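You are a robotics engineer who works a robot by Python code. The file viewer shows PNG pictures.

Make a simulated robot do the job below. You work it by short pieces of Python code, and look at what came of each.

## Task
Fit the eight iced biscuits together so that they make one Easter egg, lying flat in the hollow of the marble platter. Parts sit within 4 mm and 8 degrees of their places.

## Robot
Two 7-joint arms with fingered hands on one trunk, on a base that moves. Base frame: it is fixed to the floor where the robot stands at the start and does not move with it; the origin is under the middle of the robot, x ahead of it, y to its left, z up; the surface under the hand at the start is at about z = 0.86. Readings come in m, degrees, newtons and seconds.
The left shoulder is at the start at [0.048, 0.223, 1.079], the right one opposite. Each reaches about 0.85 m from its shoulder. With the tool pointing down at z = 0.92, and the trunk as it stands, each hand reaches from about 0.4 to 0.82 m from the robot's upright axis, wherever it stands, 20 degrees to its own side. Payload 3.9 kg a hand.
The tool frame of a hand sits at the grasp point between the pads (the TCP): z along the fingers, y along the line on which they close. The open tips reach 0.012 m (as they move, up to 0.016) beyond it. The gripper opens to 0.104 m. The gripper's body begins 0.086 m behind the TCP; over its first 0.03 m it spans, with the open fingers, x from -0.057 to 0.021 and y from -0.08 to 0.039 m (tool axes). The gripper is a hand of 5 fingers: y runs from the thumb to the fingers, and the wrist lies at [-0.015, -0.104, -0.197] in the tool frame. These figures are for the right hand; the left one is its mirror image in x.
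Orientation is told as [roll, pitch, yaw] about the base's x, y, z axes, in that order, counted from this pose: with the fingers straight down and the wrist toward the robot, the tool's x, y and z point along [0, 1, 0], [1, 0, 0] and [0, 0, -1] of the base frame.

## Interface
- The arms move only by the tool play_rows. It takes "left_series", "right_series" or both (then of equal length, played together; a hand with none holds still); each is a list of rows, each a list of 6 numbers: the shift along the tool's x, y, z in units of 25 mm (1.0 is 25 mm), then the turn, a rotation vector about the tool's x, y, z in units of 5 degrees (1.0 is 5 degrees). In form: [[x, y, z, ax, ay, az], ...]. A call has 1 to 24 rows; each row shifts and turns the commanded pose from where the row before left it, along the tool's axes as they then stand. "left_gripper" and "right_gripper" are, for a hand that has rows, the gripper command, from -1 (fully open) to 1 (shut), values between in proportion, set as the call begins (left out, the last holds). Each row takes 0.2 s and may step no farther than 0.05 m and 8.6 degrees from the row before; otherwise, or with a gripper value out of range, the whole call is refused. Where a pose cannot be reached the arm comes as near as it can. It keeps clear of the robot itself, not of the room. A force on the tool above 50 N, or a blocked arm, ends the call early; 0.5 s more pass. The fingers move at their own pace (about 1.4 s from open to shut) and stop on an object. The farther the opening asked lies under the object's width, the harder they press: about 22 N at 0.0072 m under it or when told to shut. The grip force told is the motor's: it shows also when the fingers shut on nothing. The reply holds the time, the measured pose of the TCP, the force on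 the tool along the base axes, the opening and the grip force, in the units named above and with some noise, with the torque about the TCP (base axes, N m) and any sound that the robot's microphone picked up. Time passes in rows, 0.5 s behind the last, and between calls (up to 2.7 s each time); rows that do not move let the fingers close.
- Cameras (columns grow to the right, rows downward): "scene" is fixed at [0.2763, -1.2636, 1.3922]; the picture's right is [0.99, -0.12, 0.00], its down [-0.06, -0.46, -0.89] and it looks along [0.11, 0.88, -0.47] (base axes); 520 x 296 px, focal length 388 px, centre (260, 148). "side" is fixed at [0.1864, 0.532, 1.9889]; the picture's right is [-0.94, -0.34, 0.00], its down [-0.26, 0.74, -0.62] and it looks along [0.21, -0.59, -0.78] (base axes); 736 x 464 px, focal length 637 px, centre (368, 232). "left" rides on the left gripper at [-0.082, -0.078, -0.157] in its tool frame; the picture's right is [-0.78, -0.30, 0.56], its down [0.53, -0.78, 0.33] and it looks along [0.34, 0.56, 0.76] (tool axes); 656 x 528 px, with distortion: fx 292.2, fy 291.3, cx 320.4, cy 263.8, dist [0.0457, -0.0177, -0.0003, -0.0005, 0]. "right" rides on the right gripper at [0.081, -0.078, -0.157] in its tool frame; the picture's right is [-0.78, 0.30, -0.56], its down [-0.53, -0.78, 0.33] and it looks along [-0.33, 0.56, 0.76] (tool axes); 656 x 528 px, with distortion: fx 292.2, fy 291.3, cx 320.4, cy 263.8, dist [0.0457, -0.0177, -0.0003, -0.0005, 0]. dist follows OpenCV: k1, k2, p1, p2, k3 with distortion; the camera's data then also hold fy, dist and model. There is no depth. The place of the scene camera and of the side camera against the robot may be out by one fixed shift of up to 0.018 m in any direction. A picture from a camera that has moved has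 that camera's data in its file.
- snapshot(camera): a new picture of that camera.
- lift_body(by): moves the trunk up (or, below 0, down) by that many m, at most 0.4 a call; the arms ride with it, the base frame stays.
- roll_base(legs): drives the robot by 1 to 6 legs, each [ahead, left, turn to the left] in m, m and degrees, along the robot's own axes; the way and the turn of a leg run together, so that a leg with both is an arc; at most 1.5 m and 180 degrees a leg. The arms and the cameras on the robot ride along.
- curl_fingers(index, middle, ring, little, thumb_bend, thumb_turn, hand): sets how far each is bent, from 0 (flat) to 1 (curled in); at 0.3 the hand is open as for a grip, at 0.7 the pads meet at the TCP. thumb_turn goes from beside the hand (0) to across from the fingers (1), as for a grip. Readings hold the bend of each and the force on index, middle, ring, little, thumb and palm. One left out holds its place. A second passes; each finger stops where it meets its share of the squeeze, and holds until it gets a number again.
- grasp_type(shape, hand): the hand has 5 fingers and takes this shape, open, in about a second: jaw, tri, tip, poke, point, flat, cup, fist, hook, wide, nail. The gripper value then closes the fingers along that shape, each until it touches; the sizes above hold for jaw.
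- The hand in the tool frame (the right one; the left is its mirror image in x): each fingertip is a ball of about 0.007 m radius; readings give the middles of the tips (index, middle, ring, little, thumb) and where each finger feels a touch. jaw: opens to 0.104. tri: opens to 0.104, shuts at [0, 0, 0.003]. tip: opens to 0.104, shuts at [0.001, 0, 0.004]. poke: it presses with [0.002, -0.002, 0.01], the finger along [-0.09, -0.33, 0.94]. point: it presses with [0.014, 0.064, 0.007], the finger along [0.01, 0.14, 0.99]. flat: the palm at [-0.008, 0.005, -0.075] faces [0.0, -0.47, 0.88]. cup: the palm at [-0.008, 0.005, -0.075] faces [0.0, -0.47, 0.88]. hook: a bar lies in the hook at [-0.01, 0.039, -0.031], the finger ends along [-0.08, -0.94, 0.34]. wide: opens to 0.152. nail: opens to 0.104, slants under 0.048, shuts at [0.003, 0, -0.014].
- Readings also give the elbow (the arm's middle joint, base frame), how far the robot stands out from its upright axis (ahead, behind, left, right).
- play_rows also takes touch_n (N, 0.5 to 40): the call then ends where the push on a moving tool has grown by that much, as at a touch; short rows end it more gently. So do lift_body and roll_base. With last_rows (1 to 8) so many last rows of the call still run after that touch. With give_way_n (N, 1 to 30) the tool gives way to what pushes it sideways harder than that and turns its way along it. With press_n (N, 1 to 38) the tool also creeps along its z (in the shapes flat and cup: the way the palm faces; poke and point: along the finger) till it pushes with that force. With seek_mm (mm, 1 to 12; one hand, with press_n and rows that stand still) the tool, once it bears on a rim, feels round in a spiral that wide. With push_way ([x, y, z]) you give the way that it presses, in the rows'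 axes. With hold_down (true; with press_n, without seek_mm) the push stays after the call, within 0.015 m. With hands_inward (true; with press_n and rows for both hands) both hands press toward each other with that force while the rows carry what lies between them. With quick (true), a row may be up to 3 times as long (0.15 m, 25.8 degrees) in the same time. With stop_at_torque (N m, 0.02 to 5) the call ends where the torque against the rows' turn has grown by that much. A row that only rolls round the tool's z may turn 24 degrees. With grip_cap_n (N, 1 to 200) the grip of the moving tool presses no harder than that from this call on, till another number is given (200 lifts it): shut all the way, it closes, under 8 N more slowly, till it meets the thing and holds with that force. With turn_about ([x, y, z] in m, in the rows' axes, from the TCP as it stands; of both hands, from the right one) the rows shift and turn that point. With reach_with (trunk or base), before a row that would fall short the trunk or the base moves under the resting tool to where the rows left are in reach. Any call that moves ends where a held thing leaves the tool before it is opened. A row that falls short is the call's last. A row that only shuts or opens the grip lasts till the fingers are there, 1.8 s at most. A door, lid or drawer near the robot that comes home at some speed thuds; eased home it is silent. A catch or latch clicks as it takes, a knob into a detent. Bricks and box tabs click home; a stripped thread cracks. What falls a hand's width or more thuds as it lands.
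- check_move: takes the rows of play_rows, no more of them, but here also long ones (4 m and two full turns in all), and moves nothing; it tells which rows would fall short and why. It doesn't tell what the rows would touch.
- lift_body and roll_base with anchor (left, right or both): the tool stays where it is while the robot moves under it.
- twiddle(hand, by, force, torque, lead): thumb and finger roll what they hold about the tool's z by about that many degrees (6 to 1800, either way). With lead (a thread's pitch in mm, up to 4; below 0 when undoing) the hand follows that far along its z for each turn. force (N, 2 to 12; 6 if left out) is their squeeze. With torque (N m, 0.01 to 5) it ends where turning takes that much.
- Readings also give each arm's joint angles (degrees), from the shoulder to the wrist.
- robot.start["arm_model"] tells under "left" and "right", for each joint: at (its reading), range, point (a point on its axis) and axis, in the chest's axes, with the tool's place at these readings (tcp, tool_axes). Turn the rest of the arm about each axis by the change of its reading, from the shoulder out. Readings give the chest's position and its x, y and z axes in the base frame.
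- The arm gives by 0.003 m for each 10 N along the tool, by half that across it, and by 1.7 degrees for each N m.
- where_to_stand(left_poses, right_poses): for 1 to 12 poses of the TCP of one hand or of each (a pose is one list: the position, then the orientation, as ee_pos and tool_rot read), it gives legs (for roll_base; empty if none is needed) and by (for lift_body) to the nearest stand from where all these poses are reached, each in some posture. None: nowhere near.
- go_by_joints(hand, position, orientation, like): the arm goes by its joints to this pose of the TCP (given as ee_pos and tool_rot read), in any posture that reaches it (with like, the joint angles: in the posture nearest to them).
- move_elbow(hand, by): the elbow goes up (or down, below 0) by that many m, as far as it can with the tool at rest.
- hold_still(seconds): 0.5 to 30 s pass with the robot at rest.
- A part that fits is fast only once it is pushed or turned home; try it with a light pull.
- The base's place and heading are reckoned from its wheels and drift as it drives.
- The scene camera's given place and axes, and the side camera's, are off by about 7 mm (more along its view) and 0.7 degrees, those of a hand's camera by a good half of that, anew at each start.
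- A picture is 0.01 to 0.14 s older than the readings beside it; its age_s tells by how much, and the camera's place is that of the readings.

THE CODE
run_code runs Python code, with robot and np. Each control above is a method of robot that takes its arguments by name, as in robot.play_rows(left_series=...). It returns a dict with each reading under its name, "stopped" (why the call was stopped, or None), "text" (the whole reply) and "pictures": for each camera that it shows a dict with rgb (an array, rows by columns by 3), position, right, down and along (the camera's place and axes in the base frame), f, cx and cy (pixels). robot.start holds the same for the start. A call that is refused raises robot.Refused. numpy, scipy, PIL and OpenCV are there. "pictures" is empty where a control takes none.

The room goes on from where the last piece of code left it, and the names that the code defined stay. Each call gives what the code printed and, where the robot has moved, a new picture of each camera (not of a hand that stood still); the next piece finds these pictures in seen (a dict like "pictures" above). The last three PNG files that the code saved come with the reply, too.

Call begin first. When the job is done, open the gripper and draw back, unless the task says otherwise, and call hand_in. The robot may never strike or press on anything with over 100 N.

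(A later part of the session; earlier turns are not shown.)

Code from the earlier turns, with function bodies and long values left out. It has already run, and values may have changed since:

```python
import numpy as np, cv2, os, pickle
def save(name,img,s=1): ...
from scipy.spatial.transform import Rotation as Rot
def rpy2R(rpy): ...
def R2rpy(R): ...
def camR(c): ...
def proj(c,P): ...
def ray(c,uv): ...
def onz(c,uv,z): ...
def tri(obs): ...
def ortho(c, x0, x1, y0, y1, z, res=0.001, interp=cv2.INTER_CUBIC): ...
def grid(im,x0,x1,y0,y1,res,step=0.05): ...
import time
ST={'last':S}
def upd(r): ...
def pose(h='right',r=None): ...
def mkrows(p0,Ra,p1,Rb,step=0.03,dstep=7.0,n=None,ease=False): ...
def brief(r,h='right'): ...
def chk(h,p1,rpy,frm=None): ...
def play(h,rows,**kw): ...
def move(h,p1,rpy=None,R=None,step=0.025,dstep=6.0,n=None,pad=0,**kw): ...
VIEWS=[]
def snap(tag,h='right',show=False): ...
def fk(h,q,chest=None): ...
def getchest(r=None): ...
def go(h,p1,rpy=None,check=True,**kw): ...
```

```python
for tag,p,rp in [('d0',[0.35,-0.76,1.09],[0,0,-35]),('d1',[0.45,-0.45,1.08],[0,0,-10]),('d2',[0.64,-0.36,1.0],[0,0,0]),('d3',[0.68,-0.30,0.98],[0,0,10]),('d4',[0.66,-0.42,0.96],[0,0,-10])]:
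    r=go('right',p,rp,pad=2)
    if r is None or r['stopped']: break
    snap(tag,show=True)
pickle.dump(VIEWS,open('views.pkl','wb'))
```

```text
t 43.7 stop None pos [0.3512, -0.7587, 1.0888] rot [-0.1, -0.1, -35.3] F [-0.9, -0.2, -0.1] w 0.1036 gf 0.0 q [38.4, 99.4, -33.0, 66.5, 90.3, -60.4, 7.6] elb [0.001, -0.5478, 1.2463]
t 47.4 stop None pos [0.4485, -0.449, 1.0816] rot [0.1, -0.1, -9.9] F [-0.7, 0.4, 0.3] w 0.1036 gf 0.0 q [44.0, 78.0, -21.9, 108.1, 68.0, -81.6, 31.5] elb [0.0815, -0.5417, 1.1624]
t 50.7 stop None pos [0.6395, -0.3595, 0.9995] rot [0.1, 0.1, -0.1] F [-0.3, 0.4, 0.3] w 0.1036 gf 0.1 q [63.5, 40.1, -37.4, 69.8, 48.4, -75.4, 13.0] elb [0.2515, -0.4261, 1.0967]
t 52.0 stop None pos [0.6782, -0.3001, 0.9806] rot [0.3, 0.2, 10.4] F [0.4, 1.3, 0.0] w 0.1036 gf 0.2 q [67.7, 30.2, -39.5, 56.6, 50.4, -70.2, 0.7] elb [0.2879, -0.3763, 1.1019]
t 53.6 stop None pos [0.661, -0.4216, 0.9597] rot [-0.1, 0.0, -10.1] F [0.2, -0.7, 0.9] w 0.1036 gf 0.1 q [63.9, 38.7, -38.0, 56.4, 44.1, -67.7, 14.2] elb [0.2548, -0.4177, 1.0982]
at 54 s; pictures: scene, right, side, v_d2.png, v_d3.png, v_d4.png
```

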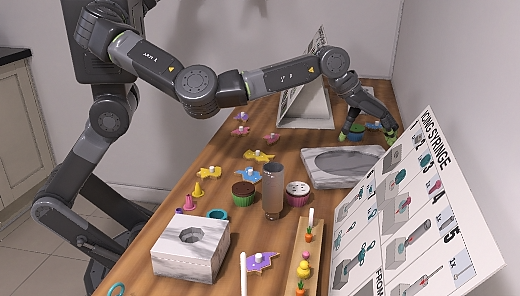

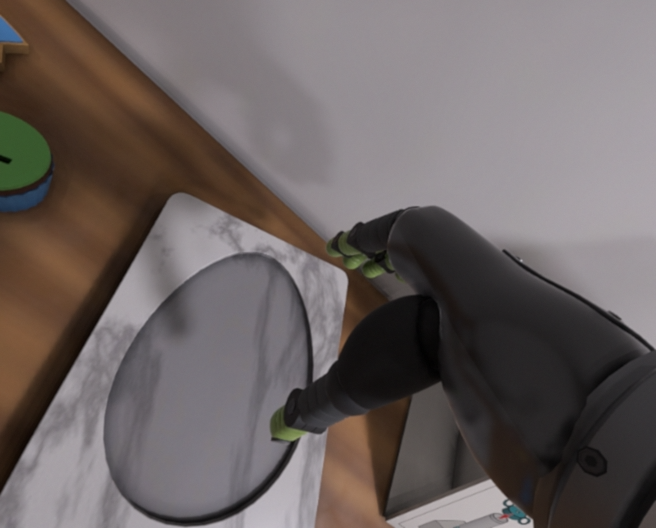

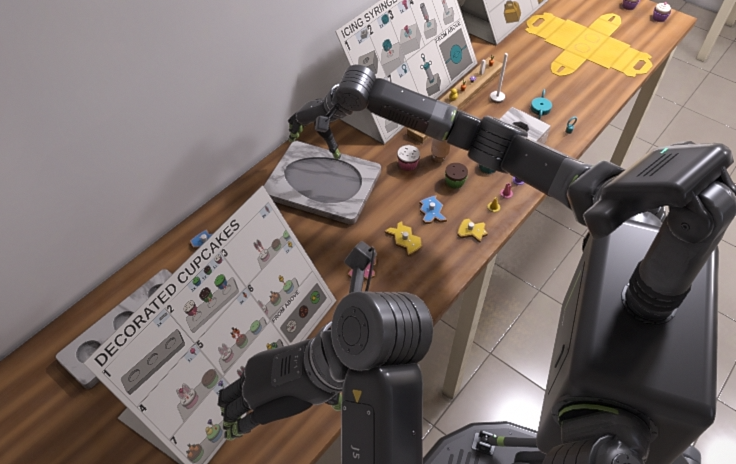

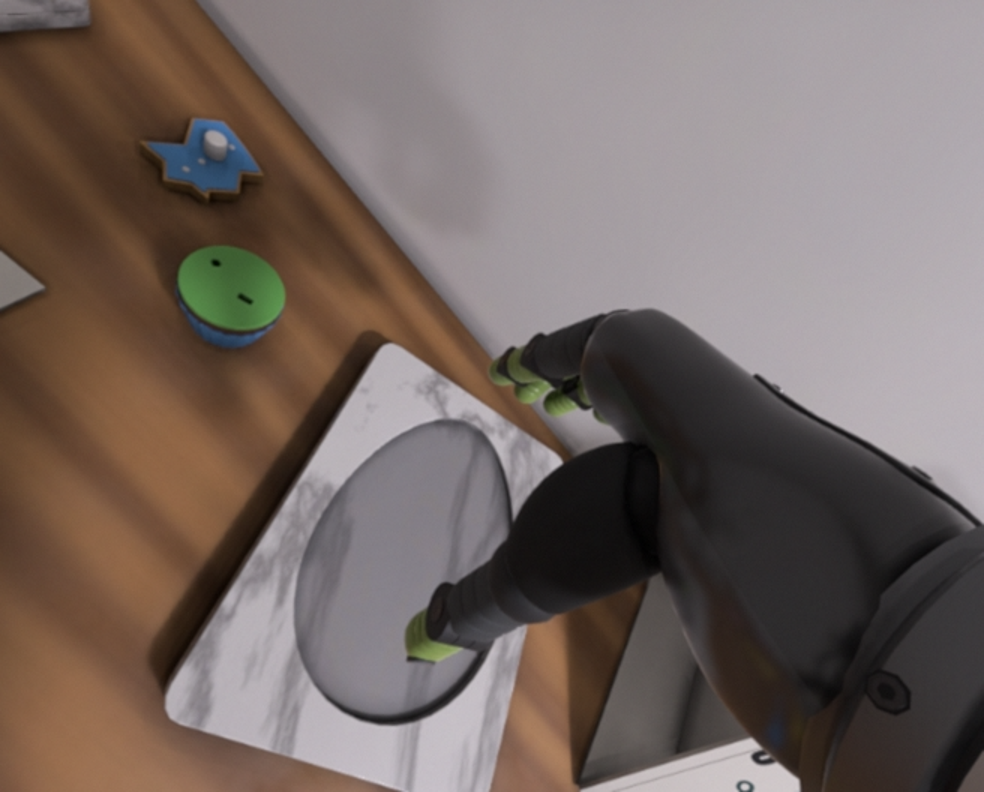

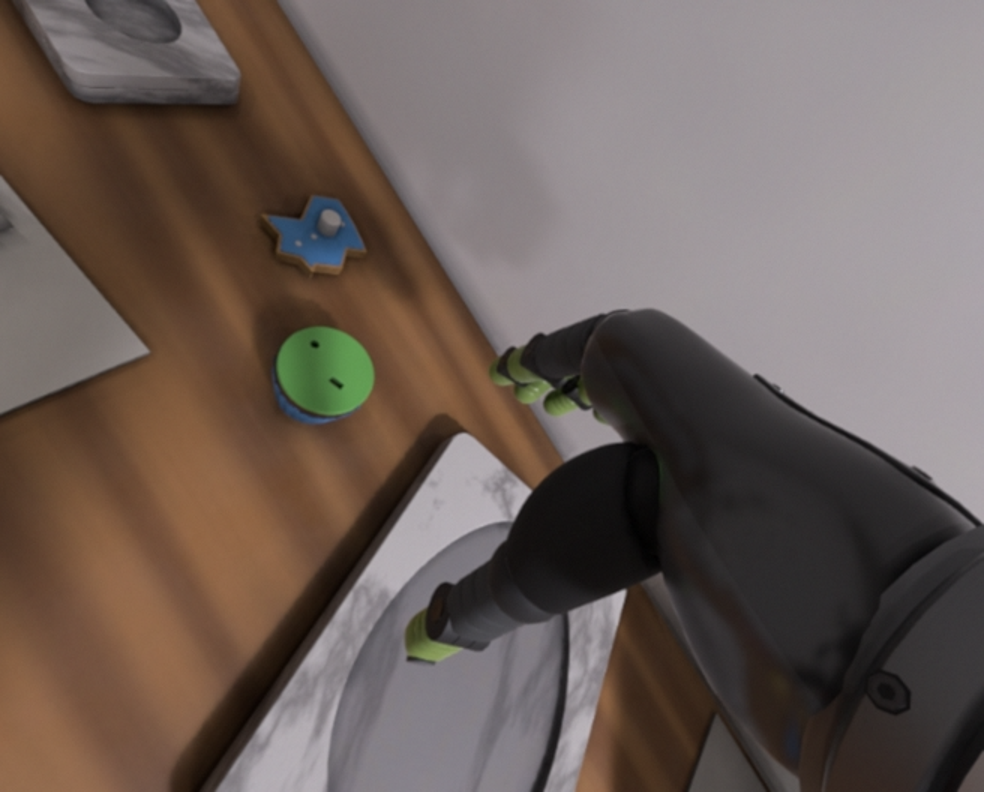

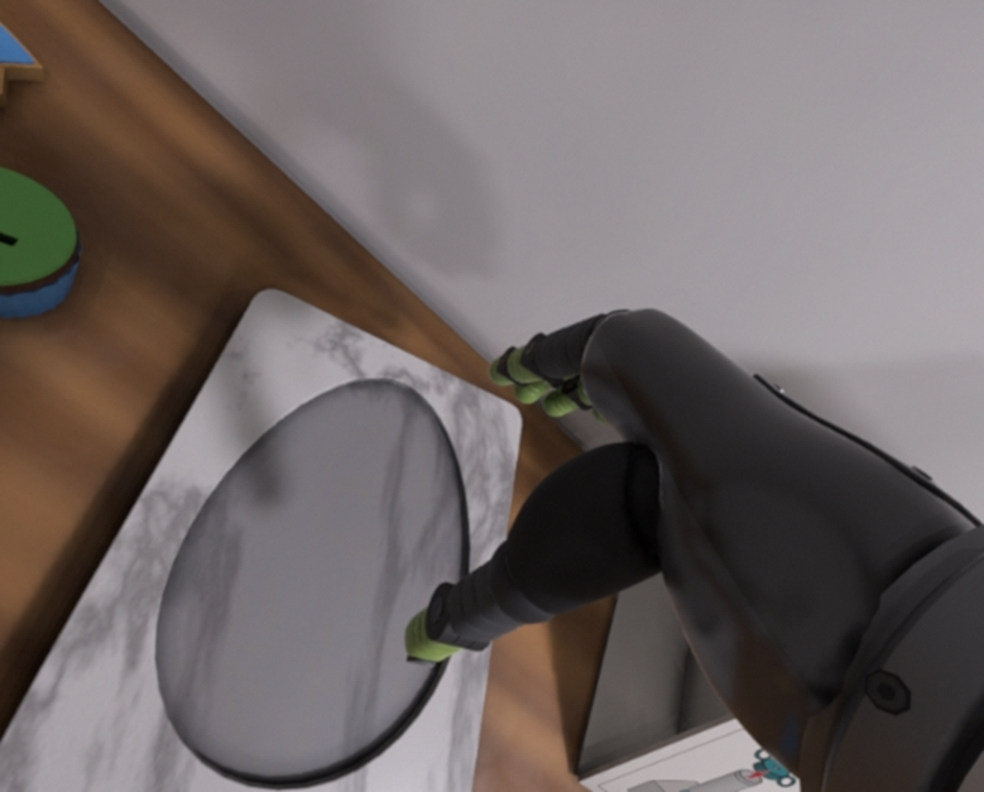

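```python
VD={c['tag']:c for c in VIEWS}
for c in VIEWS[:8]:
    p,R=c['tcp']; print(c['tag'],(R.T@(c['position']-p)).round(4),(camR(c)@R).round(4).ravel(),c['age_s'])
LOC=dict(V1=(0.38,-0.005),P1=(0.365,-0.13),P2=(0.46,-0.195),Y1=(0.40,-0.305),B1=(0.37,-0.41),Y2=(0.27,-0.385),B2=(0.815,-0.145),V2=(0.35,-0.725))
BEST=dict(V1='b7',P1='b6',P2='b5',Y1='b1',B1='b2',Y2='b3',B2='a1',V2='c5')
def patch(c,xy,z,hw=0.06,res=0.00025):
    return ortho(c,xy[0]-hw,xy[0]+hw,xy[1]-hw,xy[1]+hw,z,res)
def tile(ims,nc):
    h,w=ims[0].shape[:2]; nr=(len(ims)+nc-1)//nc
    out=np.zeros((nr*h,nc*w,3),np.uint8)
    for i,im in enumerate(ims): out[(i//nc)*h:(i//nc+1)*h,(i%nc)*w:(i%nc+1)*w]=im
    return out
def lab(im,t):
    im=np.ascontiguousarray(im); cv2.putText(im,t,(5,18),cv2.FONT_HERSHEY_SIMPLEX,0.6,(255,255,255),2); return im
ims=[lab(patch(VD[BEST[k]],LOC[k],0.866),k) for k in LOC]
save('pieces.png',tile(ims,4))
```

```text
a0 [ 0.0811 -0.0778 -0.1594] [-0.7742  0.2983 -0.5582 -0.5369 -0.7767  0.3295 -0.3352  0.5547  0.7614] 0.035
a1 [ 0.0836 -0.0789 -0.158 ] [-0.7756  0.2968 -0.5571 -0.5359 -0.776   0.3326 -0.3335  0.5566  0.7609] 0.042
a2 [ 0.081  -0.0797 -0.1568] [-0.7757  0.2973 -0.5567 -0.5358 -0.7762  0.3322 -0.3334  0.556   0.7614] 0.042
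b0 [ 0.0816 -0.0787 -0.1573] [-0.7752  0.2959 -0.5581 -0.5357 -0.7762  0.3325 -0.3348  0.5568  0.7602] 0.037
b1 [ 0.0819 -0.0768 -0.1557] [-0.7762  0.2955 -0.5569 -0.5345 -0.7769  0.3328 -0.3343  0.556   0.761 ] 0.027
b2 [ 0.0814 -0.0788 -0.1566] [-0.7758  0.2962 -0.5571 -0.5355 -0.7761  0.333  -0.3337  0.5567  0.7607] 0.051
b3 [ 0.0817 -0.0773 -0.1567] [-0.7766  0.2943 -0.5571 -0.5325 -0.7793  0.3306 -0.3367  0.5533  0.7618] 0.025
b4 [ 0.0797 -0.0764 -0.1568] [-0.7765  0.295  -0.5568 -0.533  -0.7788  0.3309 -0.3361  0.5536  0.7619] 0.031
at 54 s; pictures: pieces.png
```

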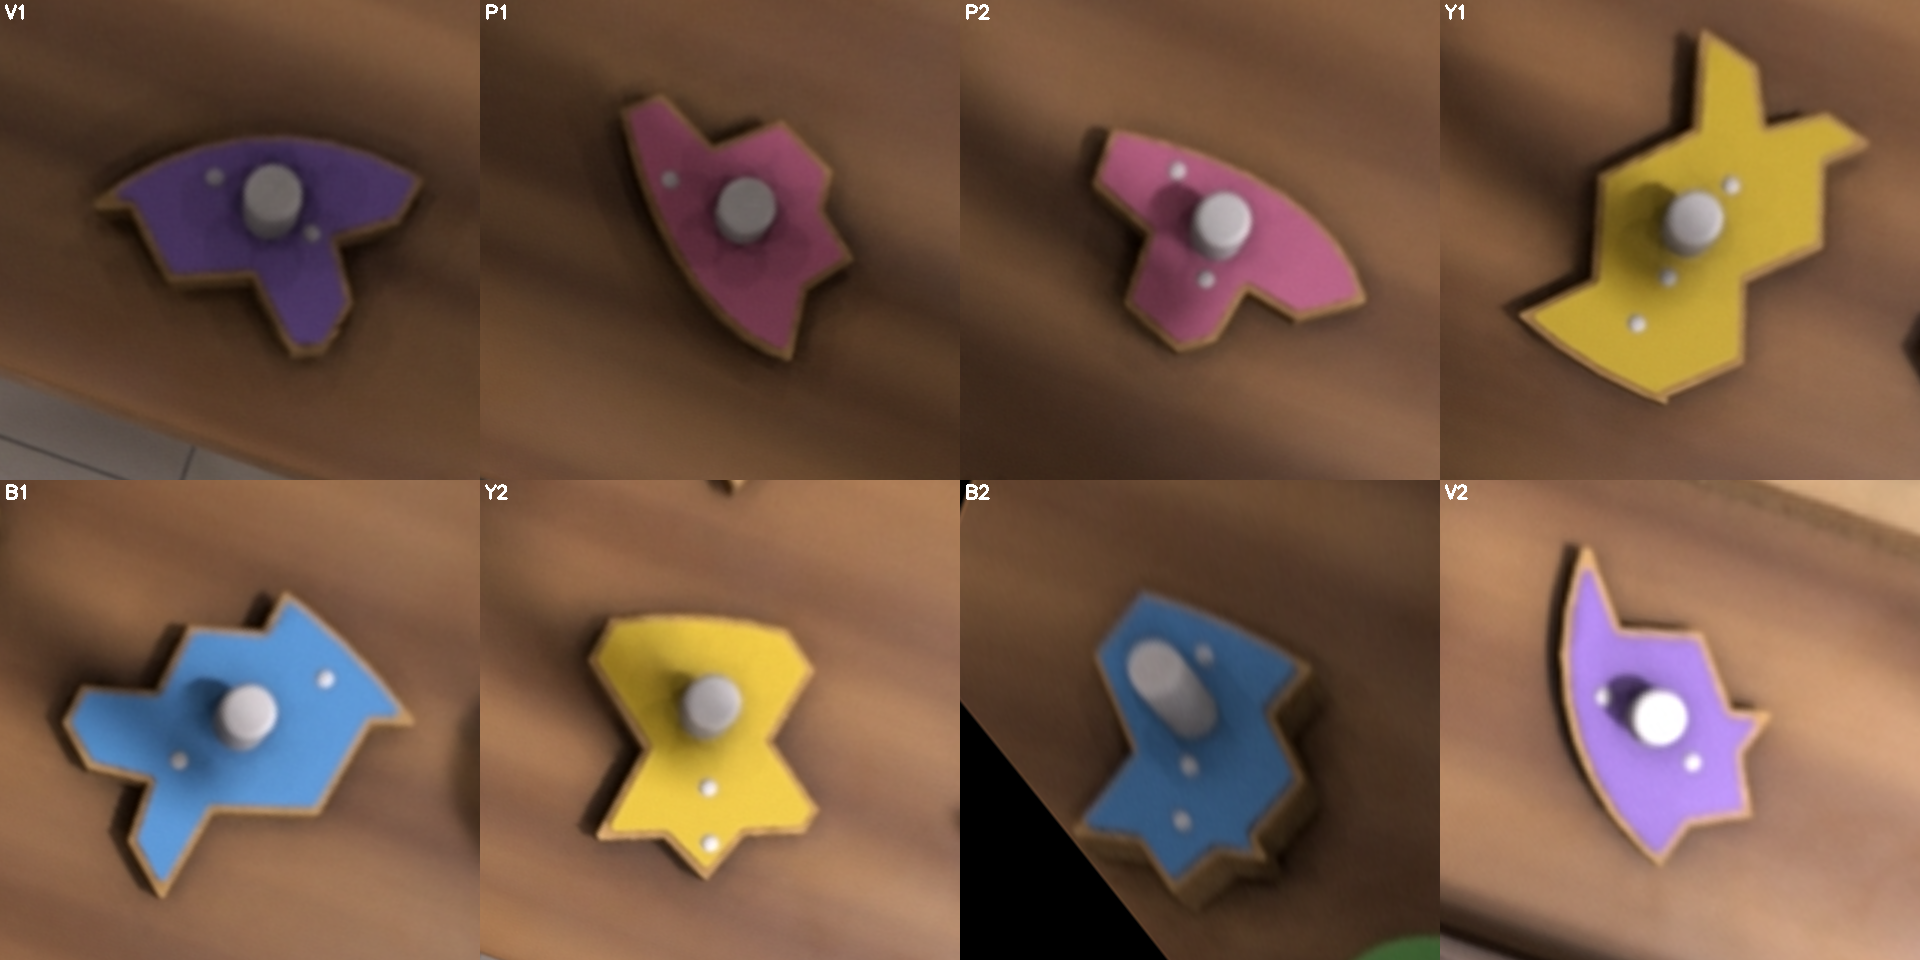

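```python
cs=[]
for i in range(6):
    r=upd(robot.hold_still(seconds=0.5)); c=robot.snapshot(camera='right')['pictures']['right']; c2=robot.snapshot(camera='right')['pictures']['right']; cs.append(c)
    g0=cv2.cvtColor(cs[0]['rgb'],cv2.COLOR_RGB2GRAY).astype(np.float32)[180:480,40:260]; g=cv2.cvtColor(c['rgb'],cv2.COLOR_RGB2GRAY).astype(np.float32)[180:480,40:260]
    W=np.eye(2,3,dtype=np.float32); cc,W=cv2.findTransformECC(g0,g,W,cv2.MOTION_TRANSLATION)
    print(r['time_s'],r['right_ee_pos'],r['right_tool_rot'],c['position'],c['along'],c2['position'],c2['along'],W[:,2].round(2),r['chest position'])
print(VD['d4']['position'],VD['d4']['along'])
```

```text
54.1 [0.6609, -0.4215, 0.9599] [-0.1, 0.0, -10.1] [ 0.5972 -0.3275  1.1177] [ 0.4894 -0.4266 -0.7606] [ 0.5972 -0.3275  1.1177] [ 0.4894 -0.4266 -0.7606] [0. 0.] [-0.0218, -0.0002, 1.2057]
54.6 [0.661, -0.4213, 0.9599] [-0.1, 0.0, -10.1] [ 0.5972 -0.3274  1.1177] [ 0.4895 -0.4264 -0.7606] [ 0.5972 -0.3274  1.1177] [ 0.4895 -0.4264 -0.7606] [0.19 0.09] [-0.0218, -0.0002, 1.2057]
55.1 [0.661, -0.4213, 0.9599] [-0.1, 0.0, -10.1] [ 0.5972 -0.3274  1.1177] [ 0.4894 -0.4264 -0.7607] [ 0.5972 -0.3274  1.1177] [ 0.4894 -0.4264 -0.7607] [0.23 0.08] [-0.0218, -0.0002, 1.2057]
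55.6 [0.661, -0.4214, 0.9599] [-0.1, 0.0, -10.1] [ 0.5972 -0.3275  1.1177] [ 0.4894 -0.4265 -0.7607] [ 0.5972 -0.3275  1.1177] [ 0.4894 -0.4265 -0.7607] [0.17 0.07] [-0.0218, -0.0002, 1.2057]
56.2 [0.661, -0.4214, 0.9599] [-0.1, 0.0, -10.1] [ 0.5972 -0.3275  1.1177] [ 0.4894 -0.4265 -0.7607] [ 0.5972 -0.3275  1.1177] [ 0.4894 -0.4265 -0.7607] [0.11 0.02] [-0.0218, -0.0002, 1.2057]
56.7 [0.661, -0.4214, 0.9599] [-0.1, 0.0, -10.1] [ 0.5972 -0.3275  1.1177] [ 0.4894 -0.4265 -0.7607] [ 0.5972 -0.3275  1.1177] [ 0.4894 -0.4265 -0.7607] [0.11 0.05] [-0.0218, -0.0002, 1.2057]
[ 0.5973 -0.3278  1.1176] [ 0.489  -0.4262 -0.7611]
at 57 s; pictures: scene, side
```

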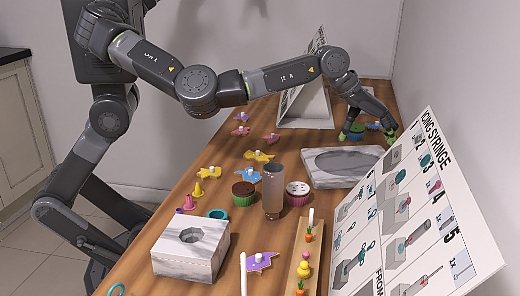

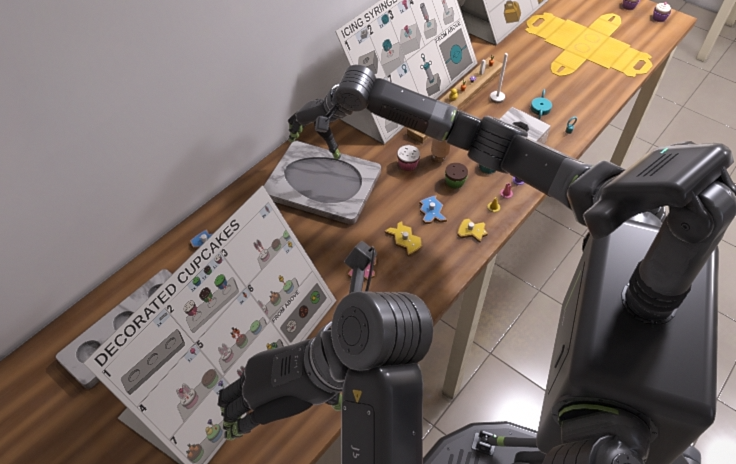

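```python
from scipy import ndimage as ndi
from scipy.optimize import least_squares
WCOL=dict(V=np.array([0.7,-2,1.5]),P=np.array([1,-2,1.0]),Y=np.array([-1,2,-1.0]),B=np.array([-0.75,0.1,1.0]))
def score(rgb,k): return rgb.astype(np.float32)@WCOL[k[0]].astype(np.float32)
POLY={}
ims=[]
for k in LOC:
    im=patch(VD[BEST[k]],LOC[k],0.866); s=score(im,k); inten=im.astype(np.float32).sum(2)+30
    sn=ndi.gaussian_filter(s/inten,1.0)
    hi=np.percentile(sn,93); lo=np.median(sn)
    m=(sn>(hi+lo)/2)
    L,n=ndi.label(m); sz=ndi.sum(m,L,range(1,n+1)); m=L==(1+np.argmax(sz))
    m=ndi.binary_fill_holes(m)
    cnt=max(cv2.findContours(m.astype(np.uint8),cv2.RETR_EXTERNAL,cv2.CHAIN_APPROX_NONE)[0],key=len)
    ap=cv2.approxPolyDP(cnt,3.5,True)[:,0,:]
    POLY[k]=ap
    im=im.copy(); cv2.polylines(im,[ap],True,(0,255,0),1)
    for i,v in enumerate(ap): cv2.putText(im,str(i),tuple(int(x) for x in v),cv2.FONT_HERSHEY_SIMPLEX,0.45,(255,255,255),1)
    ims.append(lab(im,k)); print(k,ap.tolist())
save('pieces.png',tile(ims,4))
```

```text
V1 [[121, 189], [120, 196], [136, 204], [173, 271], [254, 270], [293, 340], [310, 343], [326, 335], [344, 301], [331, 236], [393, 215], [411, 178], [369, 156], [335, 146], [290, 139], [245, 140], [168, 161]]
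P1 [[155, 110], [151, 124], [165, 175], [216, 277], [263, 327], [303, 346], [320, 286], [360, 257], [337, 212], [340, 168], [299, 128], [230, 151], [182, 104]]
P2 [[154, 141], [142, 181], [194, 231], [174, 300], [216, 339], [249, 333], [283, 283], [293, 284], [335, 309], [381, 300], [394, 292], [387, 267], [370, 242], [316, 194], [212, 147], [164, 135]]
Y1 [[275, 42], [265, 50], [257, 130], [166, 178], [156, 279], [94, 314], [103, 328], [127, 346], [212, 392], [221, 392], [297, 356], [302, 277], [376, 240], [381, 163], [412, 141], [406, 130], [384, 118], [334, 129], [323, 127], [309, 65]]
B1 [[295, 125], [286, 125], [264, 155], [194, 154], [164, 208], [154, 216], [89, 212], [73, 235], [72, 244], [94, 280], [153, 298], [138, 362], [159, 398], [167, 396], [210, 325], [315, 324], [364, 242], [396, 230], [349, 172]]
Y2 [[134, 145], [117, 173], [118, 182], [169, 269], [130, 341], [131, 348], [186, 352], [219, 384], [228, 386], [263, 349], [321, 345], [330, 327], [287, 262], [326, 191], [309, 159], [275, 145], [228, 139], [171, 139]]
B2 [[181, 116], [140, 170], [175, 269], [126, 339], [136, 349], [181, 357], [205, 390], [218, 396], [256, 366], [286, 369], [291, 348], [330, 303], [330, 289], [305, 230], [332, 196], [333, 186], [314, 169], [270, 146]]
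V2 [[146, 92], [134, 128], [130, 165], [132, 214], [141, 255], [157, 296], [178, 331], [209, 367], [220, 370], [248, 338], [300, 327], [296, 272], [311, 242], [286, 233], [256, 162], [177, 153], [152, 96]]
at 57 s; pictures: pieces.png
```

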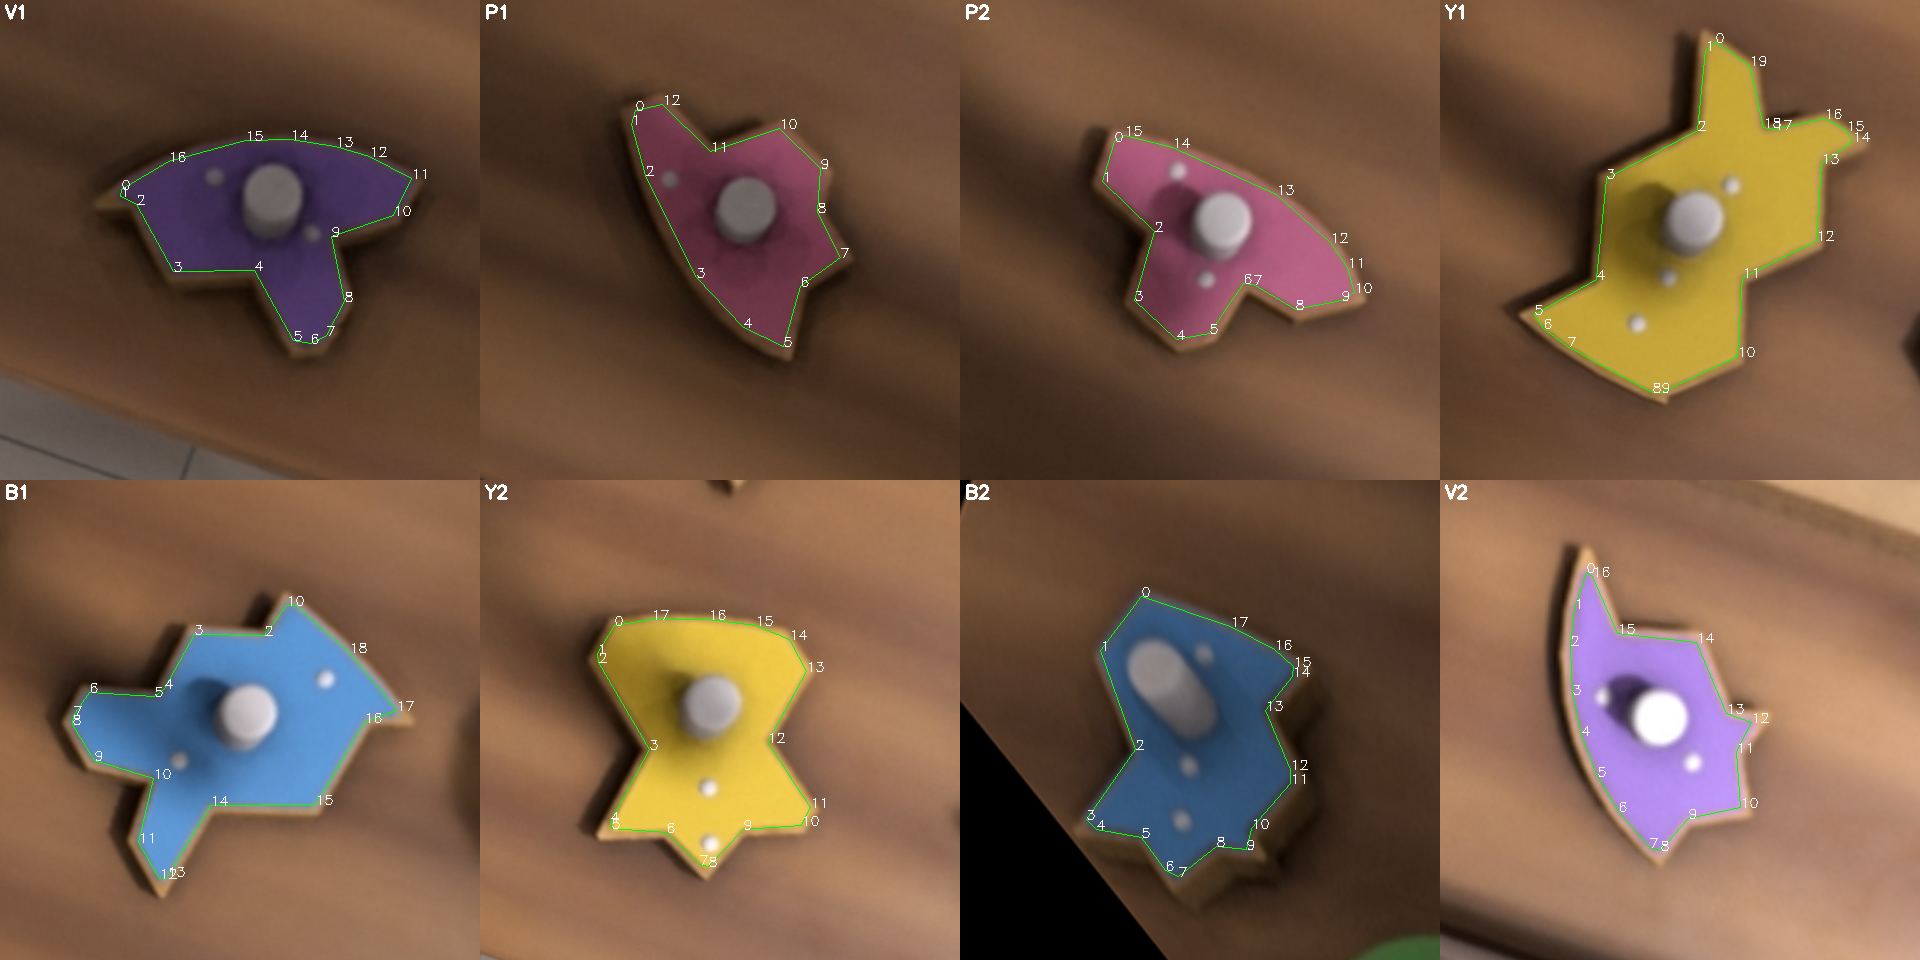

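```python
PX=dict(
V1=[(116,197),(136,204),(173,271),(256,270),(296,345),(320,343),(344,301),(331,236),(393,215),(413,177),(369,156),(320,143),(268,139),(215,146),(168,163)],
P1=[(305,349),(320,286),(362,257),(336,208),(344,174),(299,128),(230,151),(180,103),(149,113),(165,175),(192,236),(224,287),(263,327)],
P2=[(156,135),(142,181),(194,231),(174,300),(218,341),(249,333),(285,280),(337,311),(397,294),(370,242),(325,199),(270,168),(212,147)],
Y1=[(217,394),(297,356),(302,277),(376,240),(381,163),(417,142),(386,118),(321,132),(309,65),(267,38),(259,132),(166,178),(156,281),(90,316),(127,346),(170,372)],
B1=[(288,119),(265,155),(194,154),(162,216),(87,213),(70,241),(94,280),(155,298),(138,362),(162,403),(210,325),(315,324),(365,238),(401,235),(368,194),(330,154)],
Y2=[(134,144),(115,178),(169,269),(126,350),(188,351),(225,389),(263,349),(321,345),(331,328),(286,262),(327,191),(306,156),(265,144),(220,139),(175,139)],
B2=[(183,116),(140,172),(175,269),(122,346),(181,357),(212,400),(254,365),(293,372),(289,350),(335,298),(305,230),(339,186),(290,155),(238,133)],
V2=[(217,375),(248,338),(301,328),(294,272),(315,238),(284,235),(256,162),(175,154),(147,82),(134,128),(130,170),(133,220),(145,268),(163,308),(188,343)])
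NARC=dict(V1=5,P1=4,P2=4,Y1=2,B1=2,Y2=3,B2=2,V2=6)  # interior arc vertices at the list's end
KPX=dict(V1=(273,194),P1=(266,206),P2=(265,218),Y1=(255,217),B1=(249,231),Y2=(233,223),B2=(192,187),V2=(220,238))
def px2xy(k,p): p=np.array(p,float); return np.stack([LOC[k][0]+0.06-(p[...,1]+0.5)*0.00025, LOC[k][1]+0.06-(p[...,0]+0.5)*0.00025],-1)
W0={k:px2xy(k,PX[k]) for k in PX}
def area(P): return 0.5*np.sum(P[:,0]*np.roll(P[:,1],-1)-P[:,1]*np.roll(P[:,0],-1))
print({k:round(area(W0[k])*1e6) for k in W0})
HM_JAW=np.zeros((528,656),np.uint8)
cv2.fillPoly(HM_JAW,[np.array([(322,240),(345,222),(400,202),(435,198),(510,243),(656,332),(656,528),(518,528),(468,452),(433,392),(330,438),(280,450),(264,442),(266,408),(288,383),(328,363),(358,313),(398,292),(360,284),(328,264)])],1)
def samples(P,ds=0.002,margin=0.0018,narc=0):
    # returns edge index and fraction
    out=[]; n=len(P)
    for i in range(n):
        a,b=P[i],P[(i+1)%n]; L=np.linalg.norm(b-a)
        m0=0.0005 if i>=n-narc else margin; m1=0.0005 if ((i+1)%n)>=n-narc else margin
        if L<m0+m1: out.append((i,0.5)); continue
        m=max(1,int((L-m0-m1)/ds)+1)
        for t in (np.linspace(m0,L-m1,m) if m>1 else [L/2]): out.append((i,t/L))
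    o=np.array(out); return o[:,0].astype(int),o[:,1]
def edgepts(P,idx,fr):
    a=P[idx]; b=P[(idx+1)%len(P)]; t=b-a; t=t/np.linalg.norm(t,axis=1,keepdims=True)
    return a+(b-a)*fr[:,None], t
def bil(im,uv): return ndi.map_coordinates(im,[uv[...,1],uv[...,0]],order=1,mode='nearest')
def imgnormals(c,X,T,N):
    u=proj(c,X); ut=proj(c,X+T*1e-4)-u; un=proj(c,X+N*1e-4)-u
    n=np.stack([ut[:,1],-ut[:,0]],1); n/=np.linalg.norm(n,axis=1,keepdims=True)
    n*=np.sign((n*un).sum(1))[:,None]
    return u,n
def valid(u,mask):
    ok=(u[:,0]>5)&(u[:,0]<650)&(u[:,1]>5)&(u[:,1]<522)
    if mask is not None:
        ui=np.clip(np.round(u).astype(int),[0,0],[655,527]); ok&=mask[ui[:,1],ui[:,0]]==0
    return ok
def getS(c,k):
    key='S'+k[0]
    if key not in c: c[key]=ndi.gaussian_filter(score(c['rgb'],k),0.5)
    return c[key]
def coarse(c,k,u,n,ok,R=8):
    s=getS(c,k); best=(-1e9,0,0)
    for dx in np.arange(-R,R+.1,1):
        for dy in np.arange(-R,R+.1,1):
            uu=u[ok]+[dx,dy]; v=(bil(s,uu-1.5*n[ok])-bil(s,uu+1.5*n[ok])).mean()
            if v>best[0]: best=(v,dx,dy)
    return best
def findedge(c,k,u,n,R=2.5):
    s=getS(c,k); ts=np.arange(-R-1,R+1.01,0.25)
    prof=bil(s,u[:,None,:]+ts[None,:,None]*n[:,None,:])
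    g=prof[:,:-8]-prof[:,8:]; tg=ts[4:-4]
    j=g.argmax(1); gm=g.max(1); good=(j>0)&(j<len(tg)-1)
    w=np.clip(g-0.6*gm[:,None],0,None)*(np.abs(tg[None,:]-tg[j][:,None])<1.6)
    t=(w*tg).sum(1)/np.maximum(w.sum(1),1e-6)
    return u+t[:,None]*n,gm,good
def to3(P,z): return np.c_[P,np.full(len(P),z)]
def gather(views,W,z,camf=lambda c:c,R=8,keys=None):
    OBS=[]
    for vi,c0 in enumerate(views):
        c=camf(c0)
        for k in (keys or W):
            idx,fr=samples(W[k],narc=NARC[k]); X,T=edgepts(W[k],idx,fr); N=np.stack([T[:,1],-T[:,0]],1)*np.sign(area(W[k]))
            X3=to3(X,z); d=X3.mean(0)-c['position']; dist=np.linalg.norm(d)
            if dist>0.48 or -d[2]/dist<0.6: continue
            u,n=imgnormals(c,X3,to3(T,0),to3(N,0)); ok=valid(u,c0.get('mask',HM_JAW))
            if ok.mean()<0.6: continue
            v,dx,dy=coarse(c0,k,u,n,ok,R)
            if v<12: continue
            u=u+[dx,dy]; ok=valid(u,c0.get('mask',HM_JAW)); e,gm,good=findedge(c0,k,u,n)
            ok&=good&(gm>0.4*np.median(gm[ok]))
            OBS.append(dict(vi=vi,k=k,idx=idx[ok],fr=fr[ok],e=e[ok],n=n[ok],shift=(dx,dy),v=v))
    return OBS
OBS=gather(VIEWS,W0,0.866)
for o in OBS: print(VIEWS[o['vi']]['tag'],o['k'],len(o['idx']),o['shift'],round(o['v']),end=' | ')
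```

```text
{'V1': 1987, 'P1': 1745, 'P2': 1750, 'Y1': 3144, 'B1': 2634, 'Y2': 2277, 'B2': 2379, 'V2': 1766}
a0 Y1 73 (np.float64(-2.0), np.float64(5.0)) 40 | a1 B2 94 (np.float64(0.0), np.float64(0.0)) 70 | a2 Y1 90 (np.float64(-3.0), np.float64(5.0)) 51 | b0 Y1 88 (np.float64(-4.0), np.float64(5.0)) 43 | b1 P2 87 (np.float64(-3.0), np.float64(-3.0)) 45 | b1 Y1 122 (np.float64(0.0), np.float64(0.0)) 48 | b2 Y1 122 (np.float64(-6.0), np.float64(0.0)) 37 | b2 B1 108 (np.float64(0.0), np.float64(0.0)) 113 | b2 Y2 59 (np.float64(-2.0), np.float64(8.0)) 47 | b3 P2 82 (np.float64(-6.0), np.float64(-8.0)) 81 | b3 Y1 122 (np.float64(-3.0), np.float64(-4.0)) 44 | b3 B1 108 (np.float64(1.0), np.float64(-4.0)) 123 | b3 Y2 94 (np.float64(0.0), np.float64(0.0)) 55 | b4 P2 87 (np.float64(-2.0), np.float64(-4.0)) 67 | b4 Y1 122 (np.float64(1.0), np.float64(-2.0)) 54 | b4 B1 108 (np.float64(3.0), np.float64(-3.0)) 118 | b4 Y2 91 (np.float64(5.0), np.float64(1.0)) 48 | b5 P2 87 (np.float64(0.0), np.float64(0.0)) 68 | b6 V1 73 (np.float64(-5.0), np.float64(-1.0)) 64 | b6 P1 81 (np.float64(0.0), np.float64(0.0)) 49 | b6 P2 82 (np.float64(3.0), np.float64(-2.0)) 68 | b7 V1 90 (np.float64(0.0), np.float64(0.0)) 57 | c0 V1 90 (np.float64(-3.0), np.float64(-2.0)) 103 | c0 P1 81 (np.float64(-1.0), np.float64(0.0)) 57 | c0 P2 87 (np.float64(2.0), np.float64(-1.0)) 76 | c0 Y1 77 (np.float64(4.0), np.float64(1.0)) 51 | c1 V1 90 (np.float64(-5.0), np.float64(-5.0)) 104 | c1 P1 81 (np.float64(-4.0), np.float64(-3.0)) 83 | c1 P2 87 (np.float64(0.0), np.float64(-2.0)) 49 | c1 Y1 122 (np.float64(0.0), np.float64(1.0)) 43 | c1 B1 80 (np.float64(4.0), np.float64(3.0)) 112 | c2 Y1 122 (np.float64(-2.0), np.float64(2.0)) 51 | c2 B1 108 (np.float64(2.0), np.float64(0.0)) 113 | c3 Y1 122 (np.float64(-4.0),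 np.float64(5.0)) 50 | c3 B1 108 (np.float64(-1.0), np.float64(2.0)) 113 | c4 V2 83 (np.float64(2.0), np.float64(-2.0)) 117 | c5 V2 85 (np.float64(0.0), np.float64(0.0)) 135 | d0 V2 83 (np.float64(1.0), np.float64(-1.0)) 117 | d1 Y1 96 (np.float64(-3.0), np.float64(3.0)) 52 | d1 B1 108 (np.float64(1.0), np.float64(1.0)) 117 | d2 B2 94 (np.float64(3.0), np.float64(1.0)) 72 | d3 B2 94 (np.float64(3.0), np.float64(2.0)) 66 |
at 57 s; pictures: none, as the robot has not moved
```

```python
from scipy.sparse import lil_matrix
def corr(c,m,dv=None):
    R=camR(c); p=np.array(c['position'],float)
    u,_,vt=np.linalg.svd(R); R=u@vt
    p2=p+R.T@m[3:6]; R2=(R.T@Rot.from_rotvec(m[:3]).as_matrix()).T
    if dv is not None:
        R2=(R2.T@Rot.from_rotvec(dv[:3]).as_matrix()).T; p2=p2+dv[3:]
    d={k:c[k] for k in c if k in('f','fy','cx','cy','dist','rgb')}
    d.update(position=p2,right=R2[0],down=R2[1],along=R2[2]); return d
CT=np.mean([c['tcp'][1].T@(c['position']-c['tcp'][0]) for c in VIEWS],0)
CR=Rot.from_matrix([(camR(c)@c['tcp'][1]).T for c in VIEWS]).mean().as_matrix()
print(CT,CR.T)
def fromtcp(c):
    p,R=c['tcp']; d=dict(c); Rc=(R@CR).T; d.update(position=p+R@CT,right=Rc[0],down=Rc[1],along=Rc[2]); return d
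def BA(views,OBS,W,z0,m0,base=lambda c:c,sp=0.0005,sr=np.radians(0.08),verbose=True):
    keys=list(W); off={}; n=9
    for k in keys: off[k]=n; n+=2*len(W[k])
    voff=n; n+=6*len(views)
    x0=np.zeros(n); x0[:6]=m0; x0[6]=z0
    for k in keys: x0[off[k]:off[k]+2*len(W[k])]=W[k].ravel()
    bs=[base(c) for c in views]
    def res(x):
        cams={}; out=[]
        for o in OBS:
            vi=o['vi']
            if vi not in cams: cams[vi]=corr(bs[vi],x[:6],x[voff+6*vi:voff+6*vi+6])
            P=x[off[o['k']]:off[o['k']]+2*len(W[o['k']])].reshape(-1,2)
            X,T=edgepts(P,o['idx'],o['fr'])
            u=proj(cams[vi],np.c_[X,x[6]+x[7]*(X[:,0]-0.45)+x[8]*(X[:,1]+0.35)])
            out.append(((u-o['e'])*o['n']).sum(1)/0.6)
        out.append((x[voff:].reshape(-1,6)/np.array([sr]*3+[sp]*3)).ravel())
        out.append((x[9:voff]-x0[9:voff])/0.02)
        out.append(x[:6]/np.array([0.02]*3+[0.01]*3)); out.append(x[7:9]/0.002)
        return np.concatenate(out)
    m=len(res(x0)); J=lil_matrix((m,n),dtype=int); r=0
    for o in OBS:
        L=len(o['idx']); J[r:r+L,:9]=1; J[r:r+L,off[o['k']]:off[o['k']]+2*len(W[o['k']])]=1; J[r:r+L,voff+6*o['vi']:voff+6*o['vi']+6]=1; r+=L
    ne=r
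    for i in range(voff,n): J[r,i]=1; r+=1
    for i in range(9,voff): J[r,i]=1; r+=1
    for i in list(range(6))+[7,8]: J[r,i]=1; r+=1
    from scipy.optimize._numdiff import approx_derivative, group_columns
    J=J.tocsr(); grp=group_columns(J); x=x0.copy()
    for it in range(8):
        f=res(x); w=np.ones(m); w[:ne]=1/np.sqrt(1+(f[:ne]/(1.0 if it>2 else 5))**2)
        Jd=approx_derivative(res,x,method='2-point',abs_step=1e-6,sparsity=(J,grp)).toarray()*w[:,None]
        H=Jd.T@Jd; dx=-np.linalg.solve(H+1e-3*np.eye(n),Jd.T@(f*w)); x=x+dx
    f=res(x); sd=np.sqrt(np.diag(np.linalg.inv(H)))
    dv=x[voff:].reshape(-1,6)
    if verbose:
        print('rms px',np.sqrt(np.mean(f[:ne]**2))*0.6,'med',np.median(abs(f[:ne]))*0.6,'prior chi2',np.sum((dv/np.array([sr]*3+[sp]*3))**2))
        print('mount deg',np.degrees(x[:3]).round(2),'mm',(x[3:6]*1e3).round(2),'z',x[6:9].round(4),'sd',np.degrees(sd[:3]).round(2),(sd[3:7]*1e3).round(2))
    return x[:6],x[6],{k:x[off[k]:off[k]+2*len(W[k])].reshape(-1,2) for k in keys},dv
t=time.time()
m1,z1,W1,dv1=BA(VIEWS,OBS,W0,0.866,np.zeros(6)); print(time.time()-t)
m2,z2,W2,dv2=BA(VIEWS,OBS,W0,0.866,np.zeros(6),base=fromtcp)
```

```text
[ 0.08132365 -0.07806762 -0.15693526] [[-0.77599568  0.29625169 -0.55683538]
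 [-0.53495182 -0.77683167  0.33220341]
 [-0.33415154  0.55566851  0.7612984 ]]
rms px 0.14456175049071507 med 0.08432357368083619 prior chi2 40.441822590489764
mount deg [-0.51 -0.3   0.54] mm [ 4.65 -4.95 -0.32] z [ 8.764e-01  2.300e-03 -5.000e-04] sd [0.08 0.08 0.07] [5.34 3.25 7.34 9.6 ]
9.784145832061768
rms px 0.14700162823216606 med 0.08495179397467768 prior chi2 54.857515443156274
mount deg [-0.61 -0.46  0.38] mm [ 5.42 -6.44 -1.16] z [ 8.782e-01 -5.000e-04 -4.000e-04] sd [0.08 0.08 0.07] [5.34 3.24 7.32 9.58]
at 57 s; pictures: none, as the robot has not moved
```

```python
def snap(tag,h='right',show=False,settle=0.5,mask=None):
    if settle: upd(robot.hold_still(seconds=settle))
    r=robot.snapshot(camera=h); c=dict(r['pictures'][h]); c['tag']=tag; c['hand']=h
    c['tcp']=pose(h); c['read']={k:v for k,v in ST['last'].items() if k!='pictures'}
    if mask is not None: c['mask']=mask
    VIEWS.append(c); VD[tag]=c
    if show: save('v_%s.png'%tag,c['rgb'],1.5)
    return c
for tag,p,rp in [('e0',[0.55,-0.40,1.02],[0,0,0]),('e1',[0.44,-0.37,1.0],[0,22,0]),('e2',[0.40,-0.37,0.99],[20,20,0]),('e3',[0.42,-0.36,0.99],[-18,10,10]),('e4',[0.46,-0.38,0.99],[0,-14,0]),('e5',[0.44,-0.33,0.98],[18,0,-25]),('e6',[0.46,-0.33,0.98],[0,0,65]),('e7',[0.47,-0.36,0.99],[0,0,20])]:
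    r=go('right',p,rp)
    if r is None or r['stopped']: break
    snap(tag)
save('e.png',tile([VD[t]['rgb'] for t in VD if t[0]=='e'],3))
```

```text
t 58.5 stop None pos [0.5497, -0.3995, 1.02] rot [-0.1, -0.4, -0.2] F [-0.1, 0.3, 0.8] w 0.1036 gf 0.1 q [52.3, 56.2, -30.6, 91.7, 56.0, -79.1, 18.4] elb [0.1752, -0.4929, 1.0976]
t 61.2 stop None pos [0.4406, -0.3688, 0.9984] rot [0.0, 22.4, -0.1] F [-0.1, 0.0, -0.5] w 0.1036 gf 0.1 q [52.4, 59.7, -34.4, 100.6, 67.2, -100.1, 26.4] elb [0.1646, -0.5011, 1.1103]
t 62.9 stop None pos [0.4, -0.3704, 0.9913] rot [19.7, 19.4, 0.2] F [-0.5, -0.1, -0.1] w 0.1036 gf 0.2 q [31.0, 74.3, -20.5, 105.2, 87.4, -80.2, 30.4] elb [0.0822, -0.5335, 1.1308]
t 65.6 stop None pos [0.4181, -0.3571, 0.9913] rot [-18.2, 10.3, 10.0] F [-0.1, -0.1, 0.9] w 0.1036 gf 0.0 q [43.9, 65.5, -34.7, 122.0, 52.0, -93.1, 23.0] elb [0.1276, -0.5193, 1.1083]
t 67.7 stop None pos [0.4597, -0.382, 0.9935] rot [0.1, -14.2, 0.2] F [-0.3, -0.3, 0.1] w 0.1036 gf 0.0 q [18.9, 83.1, -23.4, 121.1, 46.5, -48.3, 47.4] elb [0.0473, -0.545, 1.1661]
t 69.8 stop None pos [0.4398, -0.3285, 0.9772] rot [17.9, -0.1, -25.2] F [0.3, -0.5, 0.5] w 0.1036 gf 0.1 q [23.3, 71.3, -22.0, 125.0, 48.1, -71.4, 74.0] elb [0.0729, -0.5307, 1.1043]
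t 73.9 stop None pos [0.4622, -0.3302, 0.979] rot [0.1, -0.3, 65.0] F [-0.6, 0.2, 0.1] w 0.1036 gf 0.0 q [44.6, 59.4, -29.3, 92.3, 94.9, -82.0, -45.3] elb [0.1526, -0.4981, 1.0904]
t 76.6 stop None pos [0.4679, -0.3604, 0.9909] rot [0.1, 0.0, 19.9] F [0.4, 0.2, 0.0] w 0.1036 gf 0.0 q [38.8, 69.6, -28.9, 107.5, 72.7, -67.7, 7.7] elb [0.1046, -0.5256, 1.1154]
at 77 s; pictures: scene, right, side, e.png
```

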